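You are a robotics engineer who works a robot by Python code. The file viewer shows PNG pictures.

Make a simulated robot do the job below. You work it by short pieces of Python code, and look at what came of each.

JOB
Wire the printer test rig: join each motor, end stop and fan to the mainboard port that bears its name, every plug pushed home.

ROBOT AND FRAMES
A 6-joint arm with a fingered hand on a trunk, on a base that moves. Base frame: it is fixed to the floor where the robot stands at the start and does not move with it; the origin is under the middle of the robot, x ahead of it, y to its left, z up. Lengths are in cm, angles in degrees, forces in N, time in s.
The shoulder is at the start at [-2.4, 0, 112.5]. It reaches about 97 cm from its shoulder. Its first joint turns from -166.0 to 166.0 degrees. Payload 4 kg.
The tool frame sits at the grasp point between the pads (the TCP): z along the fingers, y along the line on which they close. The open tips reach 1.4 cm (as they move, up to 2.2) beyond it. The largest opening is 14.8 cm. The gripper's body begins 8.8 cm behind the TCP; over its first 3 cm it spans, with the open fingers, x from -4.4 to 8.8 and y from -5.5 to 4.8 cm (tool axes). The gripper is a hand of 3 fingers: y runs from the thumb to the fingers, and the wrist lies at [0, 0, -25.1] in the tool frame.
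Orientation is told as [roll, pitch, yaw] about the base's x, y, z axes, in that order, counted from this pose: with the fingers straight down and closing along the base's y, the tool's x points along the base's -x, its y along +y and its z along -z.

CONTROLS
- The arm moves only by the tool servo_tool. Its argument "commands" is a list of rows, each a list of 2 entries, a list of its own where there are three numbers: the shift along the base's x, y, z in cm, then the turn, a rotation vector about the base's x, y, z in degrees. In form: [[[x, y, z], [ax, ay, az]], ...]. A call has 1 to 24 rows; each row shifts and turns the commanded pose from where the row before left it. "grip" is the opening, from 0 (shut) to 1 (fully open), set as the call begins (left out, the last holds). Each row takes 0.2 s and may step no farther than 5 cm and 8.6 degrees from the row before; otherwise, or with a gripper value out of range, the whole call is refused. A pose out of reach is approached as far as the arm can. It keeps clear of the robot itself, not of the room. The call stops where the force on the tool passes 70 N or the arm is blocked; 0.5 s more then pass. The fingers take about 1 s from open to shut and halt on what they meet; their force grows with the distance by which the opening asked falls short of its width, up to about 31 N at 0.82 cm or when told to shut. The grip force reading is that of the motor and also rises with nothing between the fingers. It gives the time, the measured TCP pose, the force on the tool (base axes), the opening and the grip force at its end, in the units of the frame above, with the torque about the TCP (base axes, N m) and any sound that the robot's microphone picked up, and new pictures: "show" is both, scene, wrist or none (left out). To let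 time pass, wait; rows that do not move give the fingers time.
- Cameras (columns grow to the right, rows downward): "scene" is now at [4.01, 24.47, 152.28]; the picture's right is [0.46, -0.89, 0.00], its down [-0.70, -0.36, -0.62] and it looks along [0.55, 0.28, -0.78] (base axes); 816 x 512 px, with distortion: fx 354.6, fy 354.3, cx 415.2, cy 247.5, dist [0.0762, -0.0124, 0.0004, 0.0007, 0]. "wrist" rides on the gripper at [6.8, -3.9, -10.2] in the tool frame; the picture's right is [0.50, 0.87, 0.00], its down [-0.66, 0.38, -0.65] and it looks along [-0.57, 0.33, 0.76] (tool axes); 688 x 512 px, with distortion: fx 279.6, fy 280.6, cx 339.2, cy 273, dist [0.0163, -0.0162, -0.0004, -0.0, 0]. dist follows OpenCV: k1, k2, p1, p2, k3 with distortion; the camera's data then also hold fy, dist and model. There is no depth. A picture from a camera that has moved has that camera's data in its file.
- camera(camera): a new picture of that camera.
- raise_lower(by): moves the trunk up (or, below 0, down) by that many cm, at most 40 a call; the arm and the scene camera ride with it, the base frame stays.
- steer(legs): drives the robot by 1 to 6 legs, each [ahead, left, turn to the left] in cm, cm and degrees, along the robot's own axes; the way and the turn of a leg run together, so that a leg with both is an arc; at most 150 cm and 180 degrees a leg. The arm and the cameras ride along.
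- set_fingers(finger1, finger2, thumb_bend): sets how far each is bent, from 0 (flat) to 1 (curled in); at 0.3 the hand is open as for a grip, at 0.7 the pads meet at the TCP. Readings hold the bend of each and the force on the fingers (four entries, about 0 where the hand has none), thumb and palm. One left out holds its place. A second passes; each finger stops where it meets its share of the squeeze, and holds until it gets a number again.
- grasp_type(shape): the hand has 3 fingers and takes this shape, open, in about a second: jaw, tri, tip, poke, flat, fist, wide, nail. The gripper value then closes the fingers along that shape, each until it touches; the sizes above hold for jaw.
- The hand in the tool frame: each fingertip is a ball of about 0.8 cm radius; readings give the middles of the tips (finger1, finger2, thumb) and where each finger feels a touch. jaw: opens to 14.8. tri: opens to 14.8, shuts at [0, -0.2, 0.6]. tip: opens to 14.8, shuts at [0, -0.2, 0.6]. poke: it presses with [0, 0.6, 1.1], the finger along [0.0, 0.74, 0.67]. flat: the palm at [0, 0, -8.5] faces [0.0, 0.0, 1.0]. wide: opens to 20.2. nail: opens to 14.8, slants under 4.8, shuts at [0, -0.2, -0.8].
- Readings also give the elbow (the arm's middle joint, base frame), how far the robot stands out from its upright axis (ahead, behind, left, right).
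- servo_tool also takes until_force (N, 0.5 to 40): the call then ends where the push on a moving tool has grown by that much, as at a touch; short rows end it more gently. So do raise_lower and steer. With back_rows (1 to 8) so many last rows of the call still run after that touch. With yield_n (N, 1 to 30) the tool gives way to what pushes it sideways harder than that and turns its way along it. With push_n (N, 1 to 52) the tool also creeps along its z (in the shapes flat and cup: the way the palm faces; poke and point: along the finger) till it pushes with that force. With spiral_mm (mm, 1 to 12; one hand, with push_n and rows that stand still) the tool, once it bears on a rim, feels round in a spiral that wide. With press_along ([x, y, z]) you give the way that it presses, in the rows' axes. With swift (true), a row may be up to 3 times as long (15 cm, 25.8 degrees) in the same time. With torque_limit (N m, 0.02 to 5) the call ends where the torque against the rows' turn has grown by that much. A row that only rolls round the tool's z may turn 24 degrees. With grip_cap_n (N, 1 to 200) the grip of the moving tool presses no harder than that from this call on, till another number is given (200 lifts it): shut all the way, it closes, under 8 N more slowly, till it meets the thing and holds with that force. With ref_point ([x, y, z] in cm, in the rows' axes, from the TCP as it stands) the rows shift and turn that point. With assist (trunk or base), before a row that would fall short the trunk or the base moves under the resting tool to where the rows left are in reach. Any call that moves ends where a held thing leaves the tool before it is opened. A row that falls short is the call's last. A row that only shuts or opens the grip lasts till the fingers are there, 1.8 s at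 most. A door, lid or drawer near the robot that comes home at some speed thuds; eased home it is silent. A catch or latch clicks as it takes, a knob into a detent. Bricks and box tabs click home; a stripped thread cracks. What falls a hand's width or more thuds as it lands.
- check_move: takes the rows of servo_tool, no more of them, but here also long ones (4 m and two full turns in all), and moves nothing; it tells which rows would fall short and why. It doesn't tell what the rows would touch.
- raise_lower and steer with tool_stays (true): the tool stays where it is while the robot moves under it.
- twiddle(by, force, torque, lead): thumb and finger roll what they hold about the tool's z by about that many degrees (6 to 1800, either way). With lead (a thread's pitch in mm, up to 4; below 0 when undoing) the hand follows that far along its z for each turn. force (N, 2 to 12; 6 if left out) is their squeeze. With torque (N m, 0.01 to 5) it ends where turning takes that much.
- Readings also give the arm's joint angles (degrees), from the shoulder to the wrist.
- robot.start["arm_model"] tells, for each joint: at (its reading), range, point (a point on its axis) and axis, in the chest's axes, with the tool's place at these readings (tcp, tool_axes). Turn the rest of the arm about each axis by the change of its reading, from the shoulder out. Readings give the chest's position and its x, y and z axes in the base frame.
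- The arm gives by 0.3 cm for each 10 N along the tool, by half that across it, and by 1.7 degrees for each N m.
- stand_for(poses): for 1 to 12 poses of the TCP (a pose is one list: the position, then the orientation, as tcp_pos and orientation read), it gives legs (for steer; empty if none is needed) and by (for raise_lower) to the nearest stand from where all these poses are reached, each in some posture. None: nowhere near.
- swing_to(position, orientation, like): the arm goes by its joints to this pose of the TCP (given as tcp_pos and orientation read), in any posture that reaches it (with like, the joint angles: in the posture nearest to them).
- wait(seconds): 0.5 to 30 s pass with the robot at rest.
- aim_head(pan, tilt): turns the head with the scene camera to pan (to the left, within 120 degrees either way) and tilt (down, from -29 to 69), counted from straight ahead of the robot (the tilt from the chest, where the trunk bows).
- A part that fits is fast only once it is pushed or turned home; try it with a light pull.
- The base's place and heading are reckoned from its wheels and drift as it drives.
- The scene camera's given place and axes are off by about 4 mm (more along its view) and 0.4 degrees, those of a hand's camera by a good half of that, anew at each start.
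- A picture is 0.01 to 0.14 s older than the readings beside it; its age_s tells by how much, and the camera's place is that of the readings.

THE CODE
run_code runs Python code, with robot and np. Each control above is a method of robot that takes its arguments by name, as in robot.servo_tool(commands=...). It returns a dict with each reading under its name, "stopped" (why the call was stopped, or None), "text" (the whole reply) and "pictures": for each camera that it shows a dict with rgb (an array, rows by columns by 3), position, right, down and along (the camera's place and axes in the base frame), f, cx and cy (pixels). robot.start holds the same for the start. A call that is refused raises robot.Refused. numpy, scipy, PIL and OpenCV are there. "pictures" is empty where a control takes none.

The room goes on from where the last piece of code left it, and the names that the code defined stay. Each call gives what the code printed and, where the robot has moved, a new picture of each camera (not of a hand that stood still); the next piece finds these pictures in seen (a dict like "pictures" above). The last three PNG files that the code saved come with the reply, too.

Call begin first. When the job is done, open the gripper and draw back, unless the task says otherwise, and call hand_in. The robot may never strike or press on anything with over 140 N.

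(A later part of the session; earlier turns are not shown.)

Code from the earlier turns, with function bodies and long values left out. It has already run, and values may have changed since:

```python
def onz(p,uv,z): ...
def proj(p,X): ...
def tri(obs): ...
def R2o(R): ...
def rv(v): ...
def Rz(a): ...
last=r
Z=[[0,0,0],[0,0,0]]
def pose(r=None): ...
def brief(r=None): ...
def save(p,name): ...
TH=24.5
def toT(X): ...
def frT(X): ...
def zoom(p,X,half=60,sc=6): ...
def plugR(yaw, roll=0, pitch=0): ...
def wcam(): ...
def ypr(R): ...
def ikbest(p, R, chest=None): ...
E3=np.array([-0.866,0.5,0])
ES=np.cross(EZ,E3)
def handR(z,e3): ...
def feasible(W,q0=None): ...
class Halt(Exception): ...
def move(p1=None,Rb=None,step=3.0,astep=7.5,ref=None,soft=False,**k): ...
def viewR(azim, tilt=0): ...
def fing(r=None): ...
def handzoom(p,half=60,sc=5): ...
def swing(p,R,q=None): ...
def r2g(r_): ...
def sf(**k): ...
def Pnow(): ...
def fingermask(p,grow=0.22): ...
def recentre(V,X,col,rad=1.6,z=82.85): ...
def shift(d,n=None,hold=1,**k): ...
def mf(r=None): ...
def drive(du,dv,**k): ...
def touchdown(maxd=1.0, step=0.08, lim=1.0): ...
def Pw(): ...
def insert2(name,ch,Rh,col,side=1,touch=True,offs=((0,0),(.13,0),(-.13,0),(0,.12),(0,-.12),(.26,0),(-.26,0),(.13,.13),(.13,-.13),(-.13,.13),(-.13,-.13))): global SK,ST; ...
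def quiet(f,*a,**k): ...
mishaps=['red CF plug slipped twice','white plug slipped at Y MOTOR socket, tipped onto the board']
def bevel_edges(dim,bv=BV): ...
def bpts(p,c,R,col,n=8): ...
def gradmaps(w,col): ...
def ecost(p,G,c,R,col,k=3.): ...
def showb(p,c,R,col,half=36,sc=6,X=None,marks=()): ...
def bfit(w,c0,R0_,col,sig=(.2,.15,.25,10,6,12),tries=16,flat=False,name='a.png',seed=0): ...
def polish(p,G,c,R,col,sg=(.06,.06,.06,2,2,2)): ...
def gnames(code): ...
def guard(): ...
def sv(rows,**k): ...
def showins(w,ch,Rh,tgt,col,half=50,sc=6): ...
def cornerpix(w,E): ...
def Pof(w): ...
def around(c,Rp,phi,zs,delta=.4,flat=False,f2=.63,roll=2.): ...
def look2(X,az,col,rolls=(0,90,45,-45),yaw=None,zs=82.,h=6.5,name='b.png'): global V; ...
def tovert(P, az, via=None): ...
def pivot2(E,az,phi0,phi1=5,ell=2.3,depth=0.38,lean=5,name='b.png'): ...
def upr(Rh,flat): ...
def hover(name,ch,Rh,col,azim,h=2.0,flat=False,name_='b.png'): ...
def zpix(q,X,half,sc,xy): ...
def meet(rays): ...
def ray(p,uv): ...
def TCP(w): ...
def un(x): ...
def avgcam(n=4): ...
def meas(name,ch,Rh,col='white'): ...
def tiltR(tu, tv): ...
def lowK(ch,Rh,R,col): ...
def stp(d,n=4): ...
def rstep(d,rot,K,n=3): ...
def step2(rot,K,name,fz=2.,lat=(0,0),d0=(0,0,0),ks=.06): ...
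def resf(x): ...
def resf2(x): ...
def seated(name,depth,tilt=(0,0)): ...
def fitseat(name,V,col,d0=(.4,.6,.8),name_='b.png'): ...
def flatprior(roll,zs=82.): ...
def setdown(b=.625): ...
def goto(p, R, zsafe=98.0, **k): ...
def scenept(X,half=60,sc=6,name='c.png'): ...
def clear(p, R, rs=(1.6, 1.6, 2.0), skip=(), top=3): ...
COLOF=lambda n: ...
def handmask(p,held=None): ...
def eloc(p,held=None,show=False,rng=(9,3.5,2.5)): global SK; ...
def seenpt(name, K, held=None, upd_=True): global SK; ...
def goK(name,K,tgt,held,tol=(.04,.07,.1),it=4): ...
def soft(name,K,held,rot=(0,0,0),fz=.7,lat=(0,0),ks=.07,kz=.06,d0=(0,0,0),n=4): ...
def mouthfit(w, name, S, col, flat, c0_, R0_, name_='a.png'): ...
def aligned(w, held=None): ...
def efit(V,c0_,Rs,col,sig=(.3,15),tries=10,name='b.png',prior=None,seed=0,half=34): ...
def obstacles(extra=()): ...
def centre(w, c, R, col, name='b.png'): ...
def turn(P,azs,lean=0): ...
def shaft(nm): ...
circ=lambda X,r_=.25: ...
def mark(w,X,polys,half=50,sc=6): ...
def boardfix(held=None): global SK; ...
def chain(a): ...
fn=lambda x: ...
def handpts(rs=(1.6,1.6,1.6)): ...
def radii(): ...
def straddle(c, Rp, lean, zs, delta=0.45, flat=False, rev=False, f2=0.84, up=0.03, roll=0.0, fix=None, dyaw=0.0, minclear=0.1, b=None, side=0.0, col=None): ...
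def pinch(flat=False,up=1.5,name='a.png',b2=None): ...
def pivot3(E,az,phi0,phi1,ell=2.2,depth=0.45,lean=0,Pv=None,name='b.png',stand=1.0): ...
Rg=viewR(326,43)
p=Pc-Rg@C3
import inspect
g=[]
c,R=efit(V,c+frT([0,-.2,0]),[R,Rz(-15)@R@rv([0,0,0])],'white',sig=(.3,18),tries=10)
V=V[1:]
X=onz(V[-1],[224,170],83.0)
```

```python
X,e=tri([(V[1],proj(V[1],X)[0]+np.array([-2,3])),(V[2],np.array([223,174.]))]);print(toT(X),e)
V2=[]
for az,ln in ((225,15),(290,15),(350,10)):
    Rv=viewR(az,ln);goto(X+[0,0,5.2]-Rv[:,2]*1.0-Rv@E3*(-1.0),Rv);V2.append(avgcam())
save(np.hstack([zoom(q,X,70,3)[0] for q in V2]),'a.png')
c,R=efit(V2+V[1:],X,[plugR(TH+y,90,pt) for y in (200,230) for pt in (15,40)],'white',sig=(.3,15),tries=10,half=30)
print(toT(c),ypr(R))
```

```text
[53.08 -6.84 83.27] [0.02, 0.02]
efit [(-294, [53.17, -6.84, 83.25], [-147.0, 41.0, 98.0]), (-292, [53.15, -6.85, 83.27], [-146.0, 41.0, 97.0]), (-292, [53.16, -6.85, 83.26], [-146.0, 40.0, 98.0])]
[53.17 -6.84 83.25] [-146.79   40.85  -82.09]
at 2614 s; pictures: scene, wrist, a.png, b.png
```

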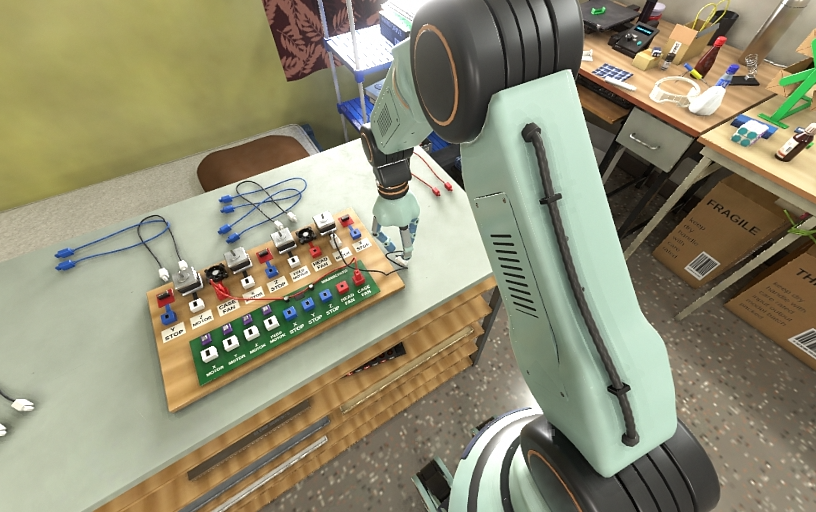

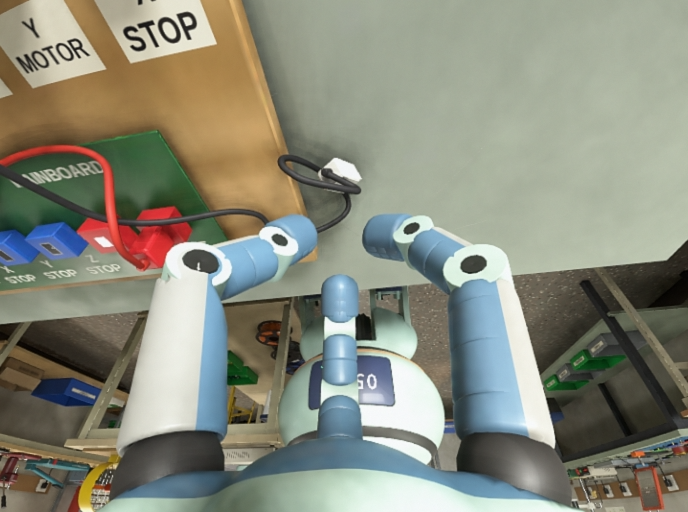

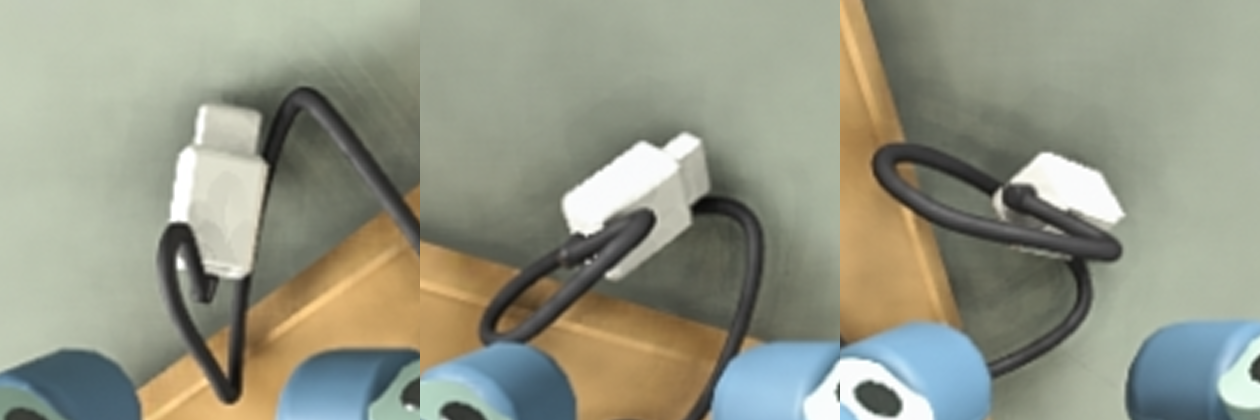

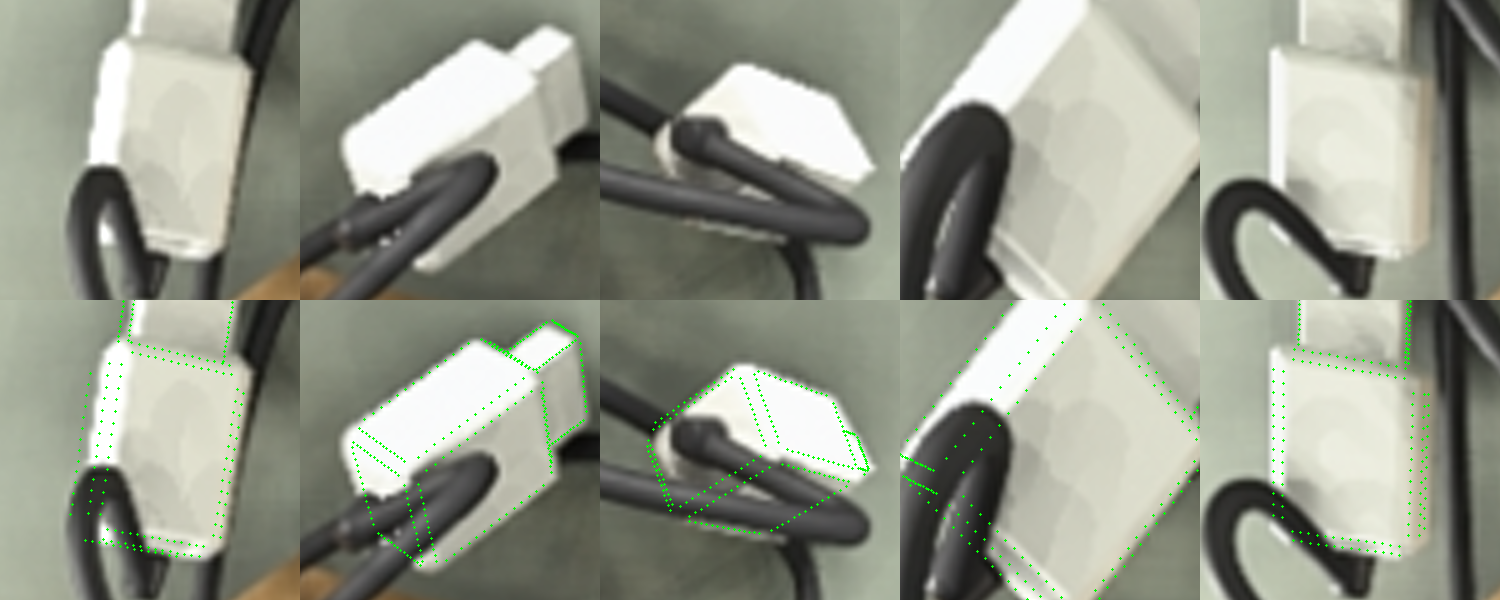

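```python
def zt(V,X,half,sc,pts):
    obs=[]
    for q,uv in zip(V,pts):
        if uv is None: continue
        _,(x0,y0,_)=zoom(q,X,half,sc);obs.append((q,np.array([x0+(uv[0]+.5)/sc-.5,y0+(uv[1]+.5)/sc-.5])))
    return tri(obs)
Rq=plugR(TH+ypr(R)[0],0,ypr(R)[1])
for nm,pts in dict(boot=[(205,295),(150,250),(178,197)],K1=[(177,232),(225,217),(275,250)],K2=[(232,395),(67,330),(40,158)],K3=[(300,95),(330,222),(245,290)]).items():
    Q,e=zt(V2,X,70,3,pts);print(nm,toT(Q).round(2),e,'plug frame (fwd,left,up)',(Rq.T@(Q-c)).round(2))
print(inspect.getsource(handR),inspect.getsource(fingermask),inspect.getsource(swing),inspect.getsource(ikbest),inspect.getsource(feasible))
```

```text
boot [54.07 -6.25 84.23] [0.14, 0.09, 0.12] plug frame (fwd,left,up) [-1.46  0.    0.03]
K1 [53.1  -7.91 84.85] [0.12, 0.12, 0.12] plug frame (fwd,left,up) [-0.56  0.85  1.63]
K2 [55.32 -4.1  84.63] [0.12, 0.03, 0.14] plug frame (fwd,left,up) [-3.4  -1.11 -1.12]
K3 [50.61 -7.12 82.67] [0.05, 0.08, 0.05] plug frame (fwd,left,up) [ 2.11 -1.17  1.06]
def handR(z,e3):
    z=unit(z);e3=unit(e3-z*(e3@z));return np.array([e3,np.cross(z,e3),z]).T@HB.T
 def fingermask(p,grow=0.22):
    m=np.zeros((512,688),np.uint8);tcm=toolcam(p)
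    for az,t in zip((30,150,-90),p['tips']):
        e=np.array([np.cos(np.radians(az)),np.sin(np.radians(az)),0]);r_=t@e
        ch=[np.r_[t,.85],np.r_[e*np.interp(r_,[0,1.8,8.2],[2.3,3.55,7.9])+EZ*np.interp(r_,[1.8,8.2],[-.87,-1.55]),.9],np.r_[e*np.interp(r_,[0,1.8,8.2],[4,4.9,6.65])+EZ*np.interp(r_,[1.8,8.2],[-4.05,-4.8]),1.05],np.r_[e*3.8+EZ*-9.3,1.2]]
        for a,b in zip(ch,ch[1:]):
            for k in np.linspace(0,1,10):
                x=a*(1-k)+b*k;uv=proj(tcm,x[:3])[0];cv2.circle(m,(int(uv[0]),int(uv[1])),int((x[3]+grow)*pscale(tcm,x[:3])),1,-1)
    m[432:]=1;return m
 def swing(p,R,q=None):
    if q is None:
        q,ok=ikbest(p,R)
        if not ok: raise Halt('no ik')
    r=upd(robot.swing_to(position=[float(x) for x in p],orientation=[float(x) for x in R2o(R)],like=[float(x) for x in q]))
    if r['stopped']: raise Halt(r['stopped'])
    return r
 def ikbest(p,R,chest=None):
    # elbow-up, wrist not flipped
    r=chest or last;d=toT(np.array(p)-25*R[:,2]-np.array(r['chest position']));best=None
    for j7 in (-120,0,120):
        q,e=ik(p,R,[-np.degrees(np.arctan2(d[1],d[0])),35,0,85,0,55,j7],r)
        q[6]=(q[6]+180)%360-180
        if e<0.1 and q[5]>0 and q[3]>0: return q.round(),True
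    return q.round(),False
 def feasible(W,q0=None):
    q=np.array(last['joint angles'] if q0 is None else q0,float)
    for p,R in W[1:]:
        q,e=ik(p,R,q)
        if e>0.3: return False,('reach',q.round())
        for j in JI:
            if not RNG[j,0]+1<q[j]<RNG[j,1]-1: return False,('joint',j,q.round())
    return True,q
at 2614 s; pictures: none, as the robot has not moved
```

```python
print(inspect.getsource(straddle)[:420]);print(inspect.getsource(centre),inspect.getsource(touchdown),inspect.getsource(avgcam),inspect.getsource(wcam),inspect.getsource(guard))
cA,RA=c.copy(),R.copy()
shift([0,0,6],n=3)
X=frT([68.4,-29,82.8]);V=[]
for az,ln in ((270,5),(200,5)):
    Rv=viewR(az,ln);goto(X+[0,0,6]-Rv@E3*(-1.5),Rv);V.append(avgcam());brief()
save(np.hstack([zoom(q,X,110,2)[0] for q in V]),'a.png')
```

```text
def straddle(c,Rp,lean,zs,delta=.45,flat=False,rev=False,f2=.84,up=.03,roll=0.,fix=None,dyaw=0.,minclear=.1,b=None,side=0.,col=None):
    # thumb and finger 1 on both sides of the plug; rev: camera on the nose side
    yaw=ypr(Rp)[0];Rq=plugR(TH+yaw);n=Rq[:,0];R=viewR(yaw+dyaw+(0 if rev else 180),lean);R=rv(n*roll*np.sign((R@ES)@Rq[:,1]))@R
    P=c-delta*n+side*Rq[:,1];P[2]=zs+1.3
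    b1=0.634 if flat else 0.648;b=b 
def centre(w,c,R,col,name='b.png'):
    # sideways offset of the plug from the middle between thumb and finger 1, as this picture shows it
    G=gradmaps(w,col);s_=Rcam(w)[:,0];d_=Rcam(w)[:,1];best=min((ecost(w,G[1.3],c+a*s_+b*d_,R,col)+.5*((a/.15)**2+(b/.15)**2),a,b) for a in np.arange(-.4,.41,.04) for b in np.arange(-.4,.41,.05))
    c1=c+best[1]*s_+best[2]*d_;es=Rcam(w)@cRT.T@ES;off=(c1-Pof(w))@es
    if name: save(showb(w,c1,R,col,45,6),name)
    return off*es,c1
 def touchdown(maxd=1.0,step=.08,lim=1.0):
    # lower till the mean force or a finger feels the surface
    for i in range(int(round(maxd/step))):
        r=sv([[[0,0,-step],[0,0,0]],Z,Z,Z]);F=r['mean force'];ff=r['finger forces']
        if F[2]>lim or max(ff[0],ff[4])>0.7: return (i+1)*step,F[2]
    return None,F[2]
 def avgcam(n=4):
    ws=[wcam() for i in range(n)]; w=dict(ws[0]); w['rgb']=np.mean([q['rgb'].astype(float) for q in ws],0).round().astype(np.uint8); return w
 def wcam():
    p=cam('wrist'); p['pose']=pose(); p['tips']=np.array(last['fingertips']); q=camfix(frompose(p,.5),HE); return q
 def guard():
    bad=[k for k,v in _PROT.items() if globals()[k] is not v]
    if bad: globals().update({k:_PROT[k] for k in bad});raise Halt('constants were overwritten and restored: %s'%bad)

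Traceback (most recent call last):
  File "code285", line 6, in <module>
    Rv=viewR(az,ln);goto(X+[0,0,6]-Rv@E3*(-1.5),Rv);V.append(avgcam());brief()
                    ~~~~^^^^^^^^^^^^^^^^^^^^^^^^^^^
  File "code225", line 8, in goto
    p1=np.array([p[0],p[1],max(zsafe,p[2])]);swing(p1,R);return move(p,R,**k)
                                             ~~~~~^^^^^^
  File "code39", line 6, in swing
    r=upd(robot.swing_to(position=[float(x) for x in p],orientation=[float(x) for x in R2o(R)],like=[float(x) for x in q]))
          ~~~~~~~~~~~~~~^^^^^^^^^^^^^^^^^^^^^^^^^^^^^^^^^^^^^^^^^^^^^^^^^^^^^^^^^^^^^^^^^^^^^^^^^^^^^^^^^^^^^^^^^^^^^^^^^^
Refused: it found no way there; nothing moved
at 2615 s; pictures: scene, wrist
```

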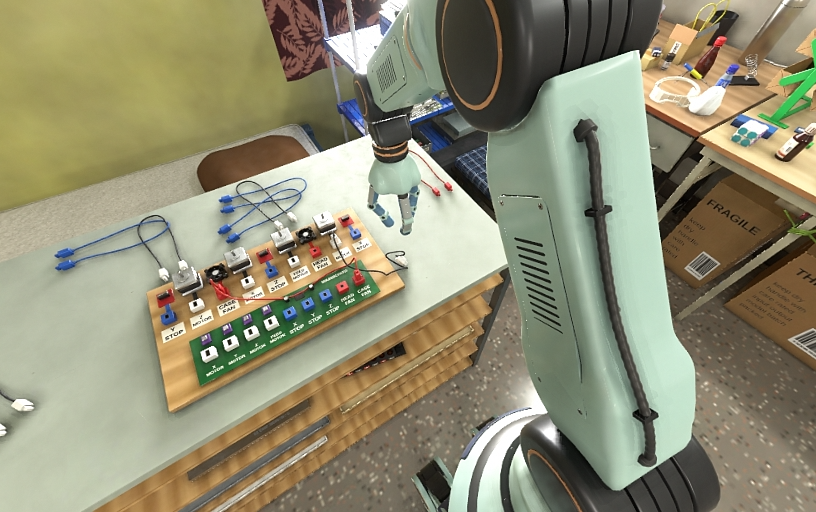

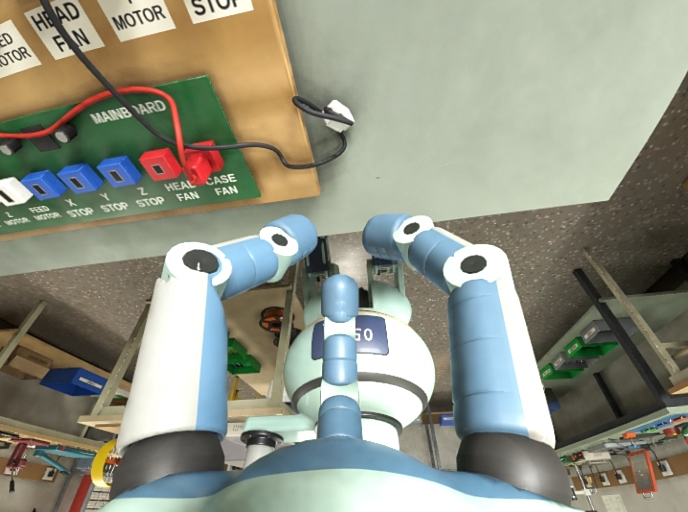

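```python
print(last['robot x, y, heading'],toT(np.array(last['chest position'])),last['joint angles'])
move(pose()[0]+[0,0,3]);drive(1.5,-12)
X=frT([68.4,-29,82.8]);V=[]
for az,ln in ((0,0),(60,5),(150,5)):
    Rv=viewR(az,ln);goto(X+[0,0,6]+Rv@E3*1.5,Rv);V.append(avgcam());brief()
save(np.hstack([zoom(q,X,110,2)[0] for q in V]),'a.png')
```

```text
[7.31, 1.31, 23.7] [  1.78  -1.94 112.88] [5.9, 24.5, 0.0, 97.7, 1.5, 60.1, 122.6]
base [  8.82 -14.04] 23.8 None
t 2619.8 p [73.17, 1.48, 88.95] o [0.1, 0.1, 174.5] F [0.6, 0.3, 0.1] w 2.56 ff [0.0, 0.2, 0.0, 0.0, 0.1, 0.0] J [13.3, 46.6, 0.0, 72.2, 2.1, 53.8, 104.9]  
t 2622.1 p [73.73, 0.24, 88.8] o [2.4, -4.7, -125.4] F [-0.2, -0.2, 0.6] w 2.56 ff [0.1, 0.0, 0.0, 0.0, 0.0, 0.0] J [12.5, 48.7, 0.0, 68.3, -3.9, 57.4, 48.9]  
t 2624.9 p [75.88, 1.81, 89.07] o [2.5, -4.4, -35.6] F [-0.1, -0.5, -0.5] w 2.56 ff [0.1, 0.1, 0.0, 0.0, 0.0, 0.0] J [12.8, 47.6, 0.0, 70.0, 0.2, 50.1, -43.4]
at 2625 s; pictures: scene, wrist, a.png
```

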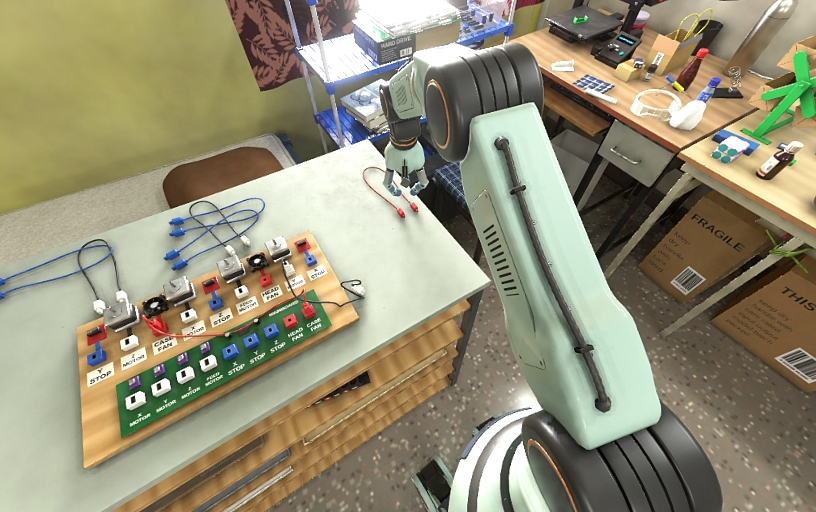

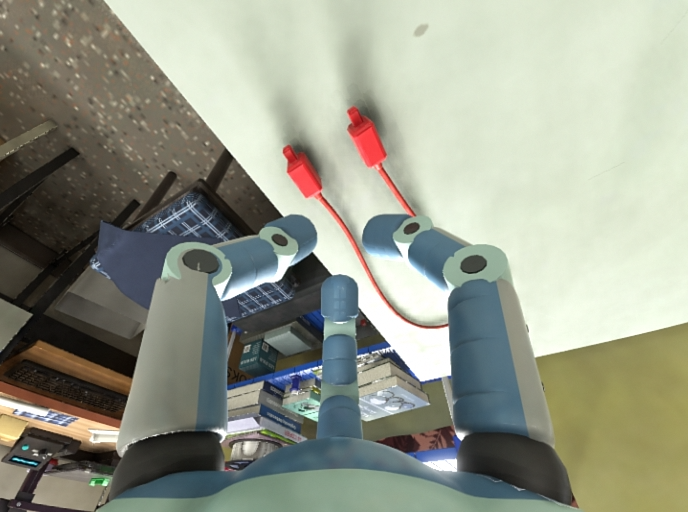

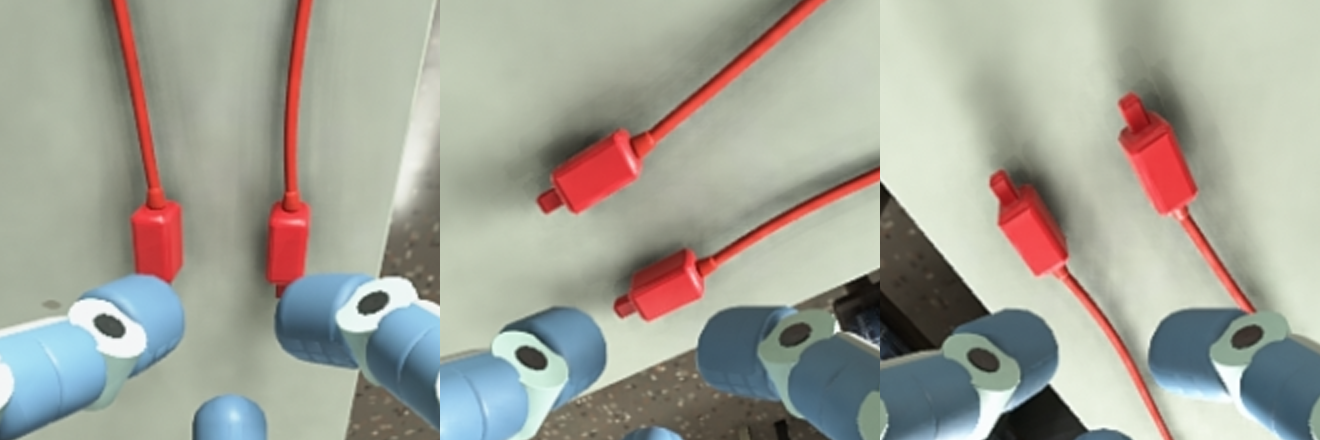

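```python
PL={}
for nm,X in (('r1',[68.3,-27,82.8]),('r2',[68.5,-31,82.8])):
    X=recentre(V,recentre(V,frT(X),'red'),'red');PL[nm]=efit(V,X,[plugR(TH+180)],'red',sig=(.15,6),tries=5,name=nm+'.png',half=28)
c,R=PL['r1']
for ln in (0,15,25,35,45):
    Rv=viewR(0,ln);q,ok=ikbest(c,Rv);print(ln,ok,q)
Rv=viewR(0,45);print(robot.stand_for(poses=[list(map(float,c))+list(map(float,R2o(Rv)))])['text'])
print(last['text'])
```

```text
efit [(-151, [67.66, -26.87, 82.86], [179.0, -2.0, 8.0]), (-151, [67.66, -26.87, 82.87], [179.0, -2.0, 8.0]), (-148, [67.66, -26.87, 82.85], [-180.0, -1.0, 8.0])]
efit [(-162, [67.56, -31.0, 82.72], [178.0, -1.0, 6.0]), (-162, [67.57, -31.0, 82.71], [179.0, 0.0, 6.0]), (-160, [67.58, -31.01, 82.72], [179.0, 2.0, 6.0])]
0 True [ 11.  52.   0.  72.   2.  49. 107.]
15 True [ 10.  65.   0.  46.  -1.  76. 110.]
25 False [  9.  76.   0.  25.  -3.  96. 110.]
35 False [  9.  77.   0.  25.  -4. 103. 111.]
45 False [  8.  78.   0.  25.  -5. 110. 111.]
legs: [[30.0, -52.5, 0.0]]
by: 0.0
clock: 2624.9
tcp_pos: [75.88, 1.81, 89.07]
orientation: [2.5, -4.4, -35.6]
contact_force: [-0.1, -0.5, -0.5]
wrist_torque: [-0.04, 0.0, 0.01]
gripper_width: 2.56
finger_force: 0.1
shape: jaw
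bend: [0.63, 0.63, 0.63]
finger forces: [0.1, 0.1, 0.0, 0.0, 0.0, 0.0]
fingertips: [[1.81, 1.07, 0.62], [-1.74, 1.15, 0.56], [0.06, -2.15, 0.62]]
joint angles: [12.8, 47.6, 0.0, 70.0, 0.2, 50.1, -43.4]
elbow: [43.95, -3.33, 130.91]
joints allow a turn about the tool's z of: [210.0, -130.0]
trunk travel left (down, up): [-27.4, 4.3]
robot x, y, heading: [13.87, -9.16, 23.8]
stands out: [66.9, 27.8, 35.6, 26.0]
chest position: [8.85, -11.44, 112.84]
chest axes: [[0.9064, 0.4008, -0.133], [-0.4045, 0.9146, -0.0001], [0.1215, 0.0539, 0.9911]]
head pan, tilt: [-31.5, 53.6]
at 2625 s; pictures: scene, wrist, r1.png, r2.png
```

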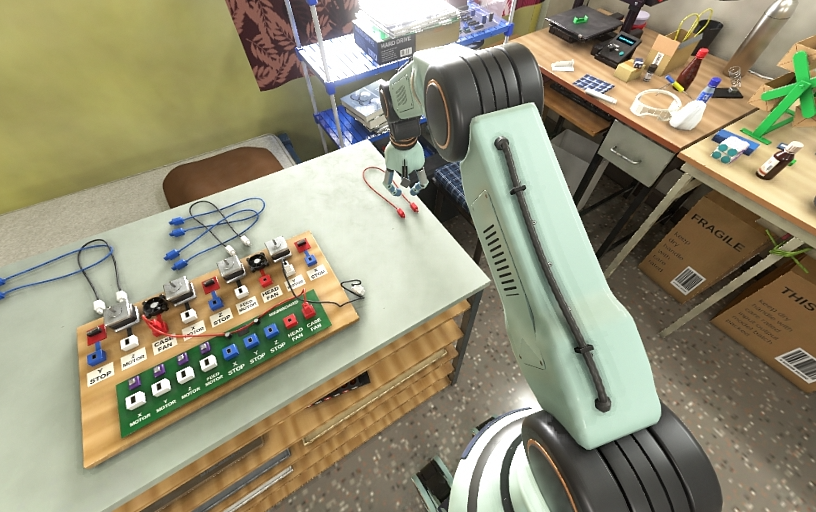

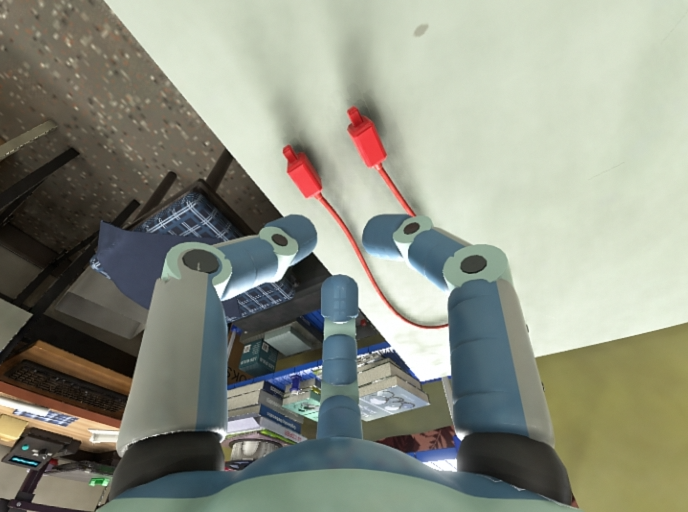

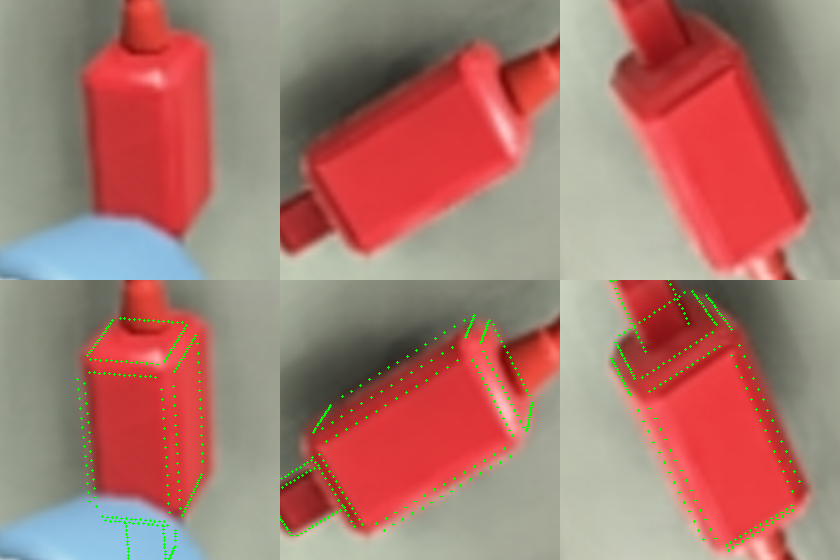

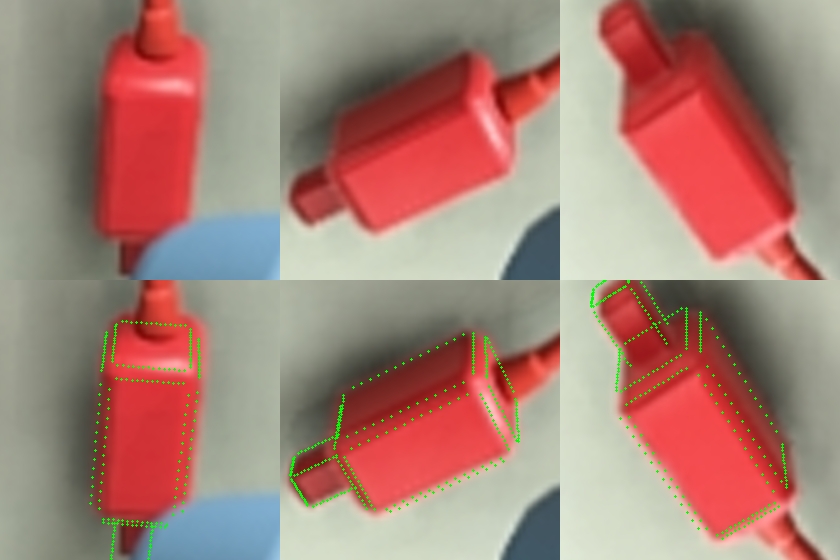

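```python
c,R=PL['r1'];R=plugR(TH+ypr(R)[0]);c=c.copy();c[2]=82.8
w=straddle(c,R,-5,82.0,delta=.1,f2=.84,col='red')
fing();save(handzoom(w,60,5),'a.png')
```

```text
clear [(0.47, 'table', 'th0'), (18.02, 'board', 'th7'), (19.23, 'dXSstop', 'th7')]
centre [-0.  -0.1  0. ]
touch 0.48 2.83 P [-0.1   0.04  1.04] [1.8, 0.1, 0.0, 0.0, 0.1, 0.1]
tips(e3,s,z) [[-0.96, -1.71, 0.57], [-1.39, -0.02, -1.49], [-0.6, 1.1, 0.13]] touch [] ff [0.2, 0.0, 0.1, 0.0, 0.1, 0.1] gf 0.4 F [0.4, 0.9, 0.1]
at 2643 s; pictures: scene, wrist, b.png, a.png
```

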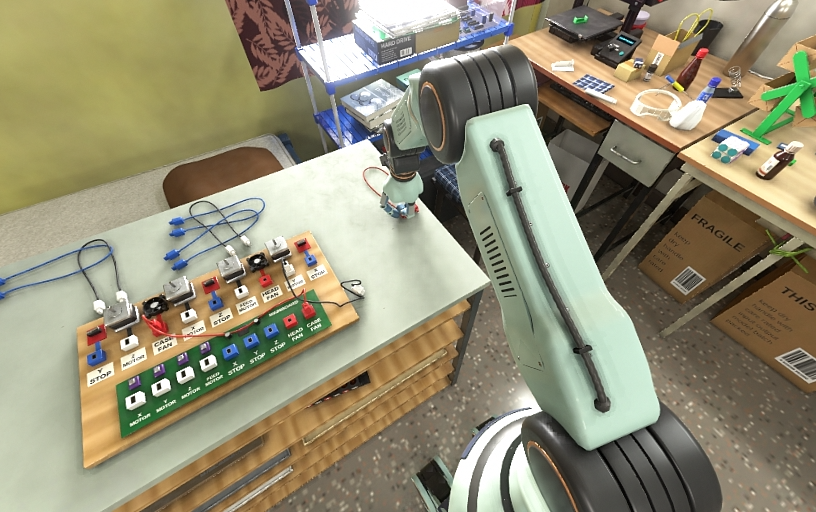

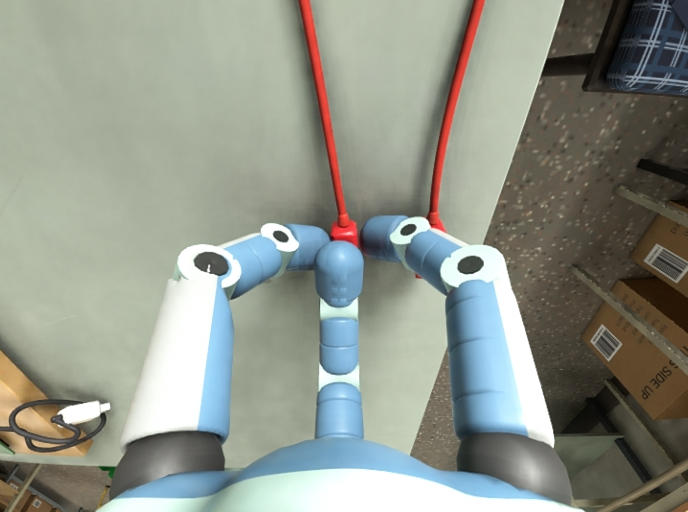

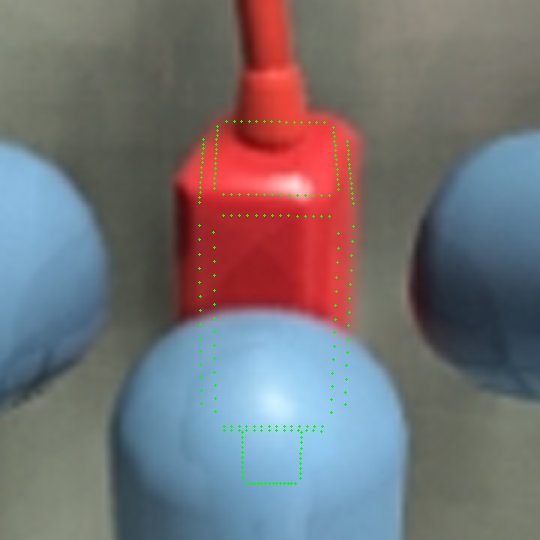

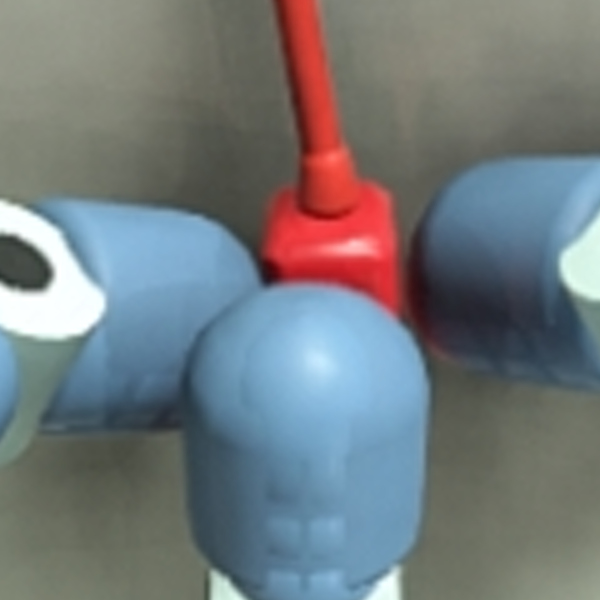

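```python
print(last['bend'],last['fingertips'])
sf(finger1=.62,thumb_bend=.62);print(last['bend'],last['fingertips'],last['finger forces'])
shift([0,0,.4],hold=3);fing()
for b in (.635,.648):
    sf(finger1=b,thumb_bend=b);print(last['bend']);fing()
save(handzoom(wcam(),60,5),'a.png')
```

```text
[0.64, 0.84, 0.65] [[1.69, 1.0, 0.57], [1.21, -0.68, -1.49], [-0.03, -1.25, 0.13]]
[0.62, 0.84, 0.63] [[1.97, 1.17, 0.6], [1.21, -0.68, -1.49], [0.06, -1.57, 0.02]] [0.1, 0.1, 0.0, 0.0, 0.0, 0.0]
tips(e3,s,z) [[-1.12, -2.0, 0.6], [-1.39, -0.02, -1.49], [-0.84, 1.33, 0.02]] touch [] ff [0.0, 0.0, 0.1, 0.0, 0.1, 0.0] gf 0.0 F [0.1, -1.0, 0.0]
[0.63, 0.84, 0.64]
tips(e3,s,z) [[-1.11, -1.82, 0.71], [-1.39, -0.02, -1.49], [-0.73, 1.19, 0.05]] touch [] ff [0.0, 0.0, 0.1, 0.0, 0.0, 0.0] gf 0.1 F [-0.5, 0.5, 0.4]
[0.64, 0.84, 0.65]
tips(e3,s,z) [[-1.01, -1.71, 0.56], [-1.39, -0.02, -1.49], [-0.64, 0.98, 0.06]] touch [] ff [0.1, 0.1, 0.0, 0.0, 0.0, 0.0] gf 0.0 F [-0.2, 0.2, -0.1]
at 2647 s; pictures: scene, wrist, a.png
```

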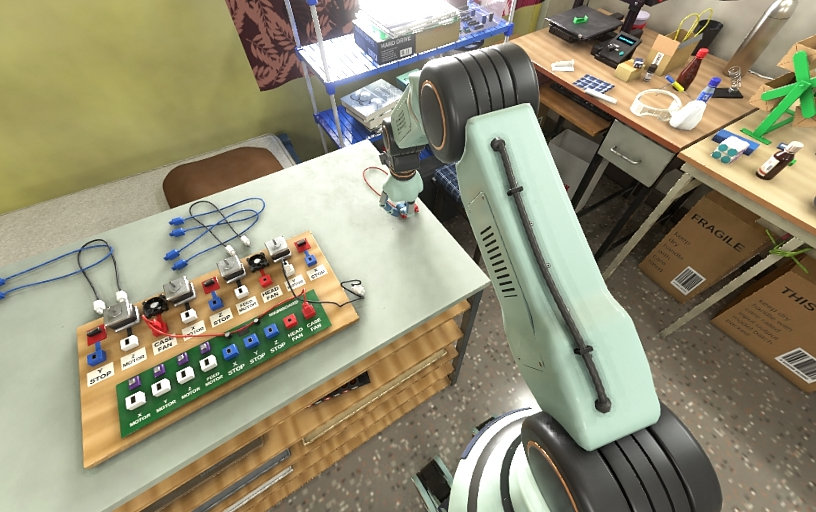

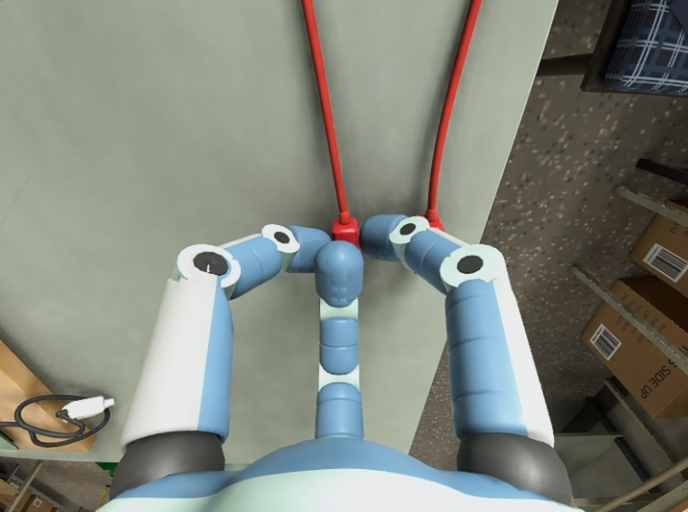

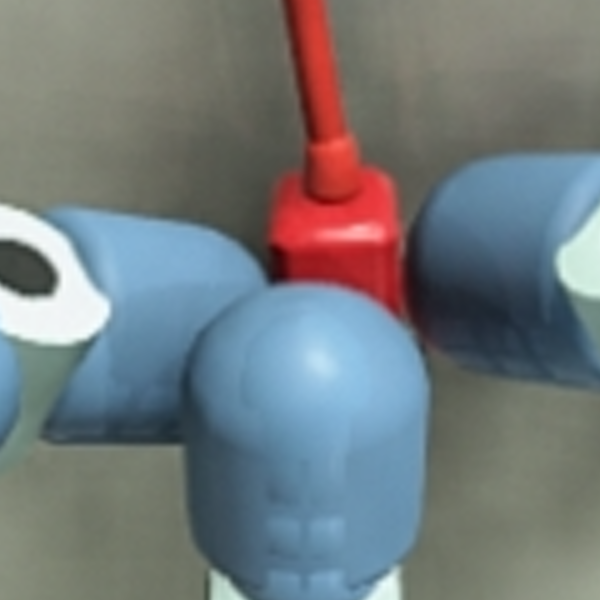

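```python
sf(finger1=.61,thumb_bend=.61);shift([0,0,3],n=4)
def reset(r_=2.3):
    sv([Z]*5,grip=r2g(r_+1),grip_cap_n=200);sv([Z]*3,grip=r2g(r_))
reset();fing()
def straddle2(c,Rp,lean,zs,col,delta=.45,hz=1.1,flat=False,rev=False,f2=.84,roll=0.,fix=None,dyaw=0.,minclear=.1,b=None,side=0.,cen=True):
    # as straddle, but it stops hz above the surface without touching it
    yaw=ypr(Rp)[0];Rq=plugR(TH+yaw);n=Rq[:,0];R=viewR(yaw+dyaw+(0 if rev else 180),lean);R=rv(n*roll*np.sign((R@ES)@Rq[:,1]))@R
    P=c-delta*n+side*Rq[:,1];P[2]=zs+hz+.25
    b1=0.634 if flat else 0.648;b=b or (0.615 if flat else 0.628);sf(finger1=b,thumb_bend=b,finger2=f2);Pt=Pnow()
    cl=clear(P+[0,0,.1]-R@Pt,R,radii());print('clear',cl)
    if cl[0][0]<minclear: raise Halt('too close')
    goto(P+[0,0,3.5]-R@Pt,R)
    if fix:
        r=eloc(wcam())
        if r: P=P+frT(r[1][:3]);print('board shift',r[1][:3].round(2))
    move(P+[0,0,1.3]-R@Pt,R,step=.8);move(pose()[0]+P+[0,0,.15]-Pw(),R,step=.5)
    if cen:
        d_,c1=centre(wcam(),c,Rp,col);d_[2]=0;P=P+d_;print('centre',toT(d_));shift(d_,n=1,hold=1)
    P[2]=zs+hz
    shift(P+[0,0,.1]-Pw(),hold=2);r=shift([0,0,P[2]-Pw()[2]],hold=3);print('P',toT(Pw()-P)+[0,0,hz],mf(),r['finger forces'])
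    return wcam()
w=straddle2(c,R,-5,82.0,'red',delta=.1,hz=1.15)
fing();save(handzoom(w,60,5),'a.png')
```

```text
tips(e3,s,z) [[-1.21, -1.92, 0.59], [2.26, 0.03, 0.58], [-1.08, 2.05, 0.65]] touch [] ff [0.0, 0.1, 0.0, 0.0, 0.0, 0.0] gf 0.0 F [0.5, 0.1, 0.4]
clear [(0.58, 'table', 'f10'), (18.08, 'board', 'th7'), (19.28, 'dXSstop', 'th7')]
centre [-0.   -0.36  0.  ]
P [-0.05 -0.    1.12] [-0.37 -0.06 -0.27] [0.0, 0.0, 0.1, 0.1, 0.0, 0.0]
tips(e3,s,z) [[-1.14, -1.98, 0.6], [-1.06, 0.02, -1.51], [-1.08, 2.05, 0.65]] touch [] ff [0.0, 0.0, 0.1, 0.1, 0.0, 0.0] gf 0.1 F [0.1, -0.2, 0.2]
at 2659 s; pictures: scene, wrist, b.png, a.png
```

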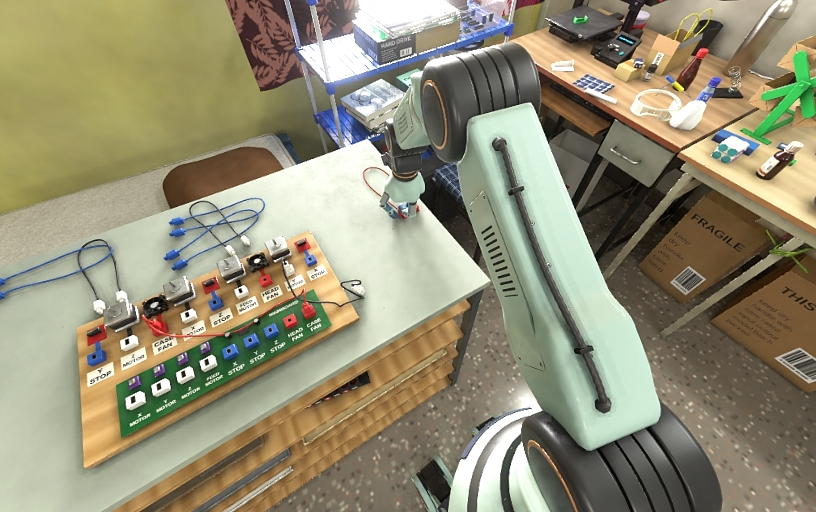

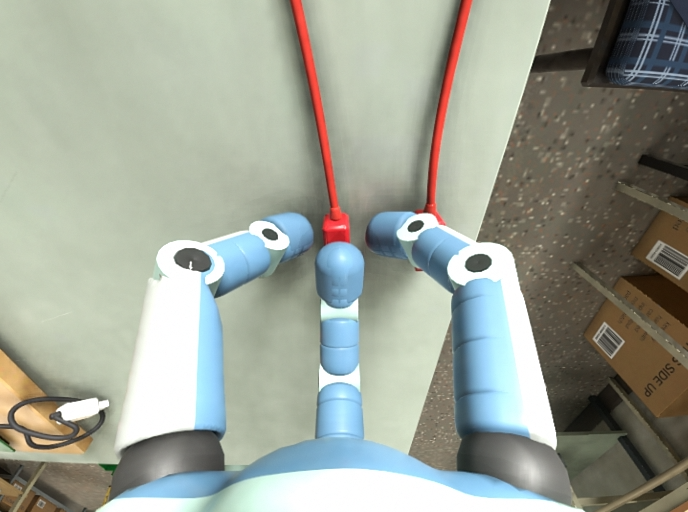

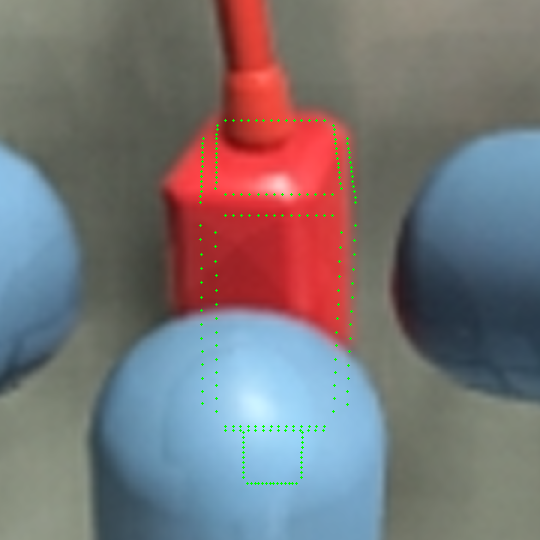

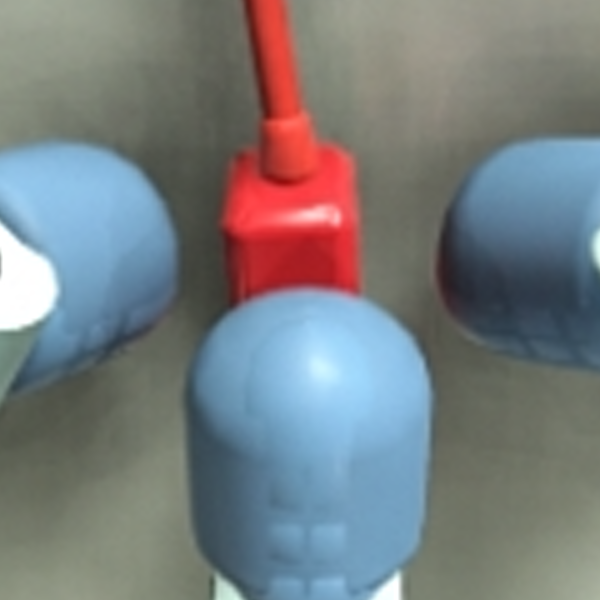

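```python
shift(frT([0,.12,0]),hold=2)
sf(finger1=.648,thumb_bend=.648);fing();g=[wcam()]
sf(finger1=.658,thumb_bend=.658);fing();g.append(wcam())
sf(finger1=.694,thumb_bend=.696);fing();print(last['bend']);g.append(wcam())
sv([Z]*5);fing()
save(np.hstack([handzoom(q,44,4) for q in g]),'a.png')
```

```text
tips(e3,s,z) [[-1.04, -1.68, 0.6], [-1.06, 0.02, -1.51], [-1.0, 1.69, 0.65]] touch [] ff [0.0, 0.0, 0.1, 0.0, 0.0, 0.0] gf 0.0 F [0.1, 0.1, 0.5]
tips(e3,s,z) [[-0.79, -1.55, 0.63], [-1.06, 0.02, -1.51], [-0.86, 1.49, 0.55]] touch [] ff [0.1, 0.0, 0.1, 0.0, 0.0, 0.1] gf 0.0 F [0.6, -0.6, 0.7]
tips(e3,s,z) [[-0.16, -1.51, 0.83], [-1.29, -0.07, -1.5], [-0.35, 0.68, 0.34]] touch [[-0.31, -1.18, 0.91], None, [-0.28, 0.21, 0.49]] ff [17.5, 0.0, 0.0, 0.0, 14.8, 0.0] gf 15.6 F [1.7, -0.1, 3.1]
[0.65, 0.84, 0.69]
tips(e3,s,z) [[-0.16, -1.51, 0.83], [-1.29, -0.07, -1.5], [-0.35, 0.68, 0.34]] touch [[-0.23, -1.17, 0.92], None, [-0.34, 0.22, 0.42]] ff [17.5, 0.0, 0.0, 0.0, 15.2, 0.1] gf 16.1 F [0.2, 0.8, 2.1]
at 2664 s; pictures: scene, wrist, a.png
```

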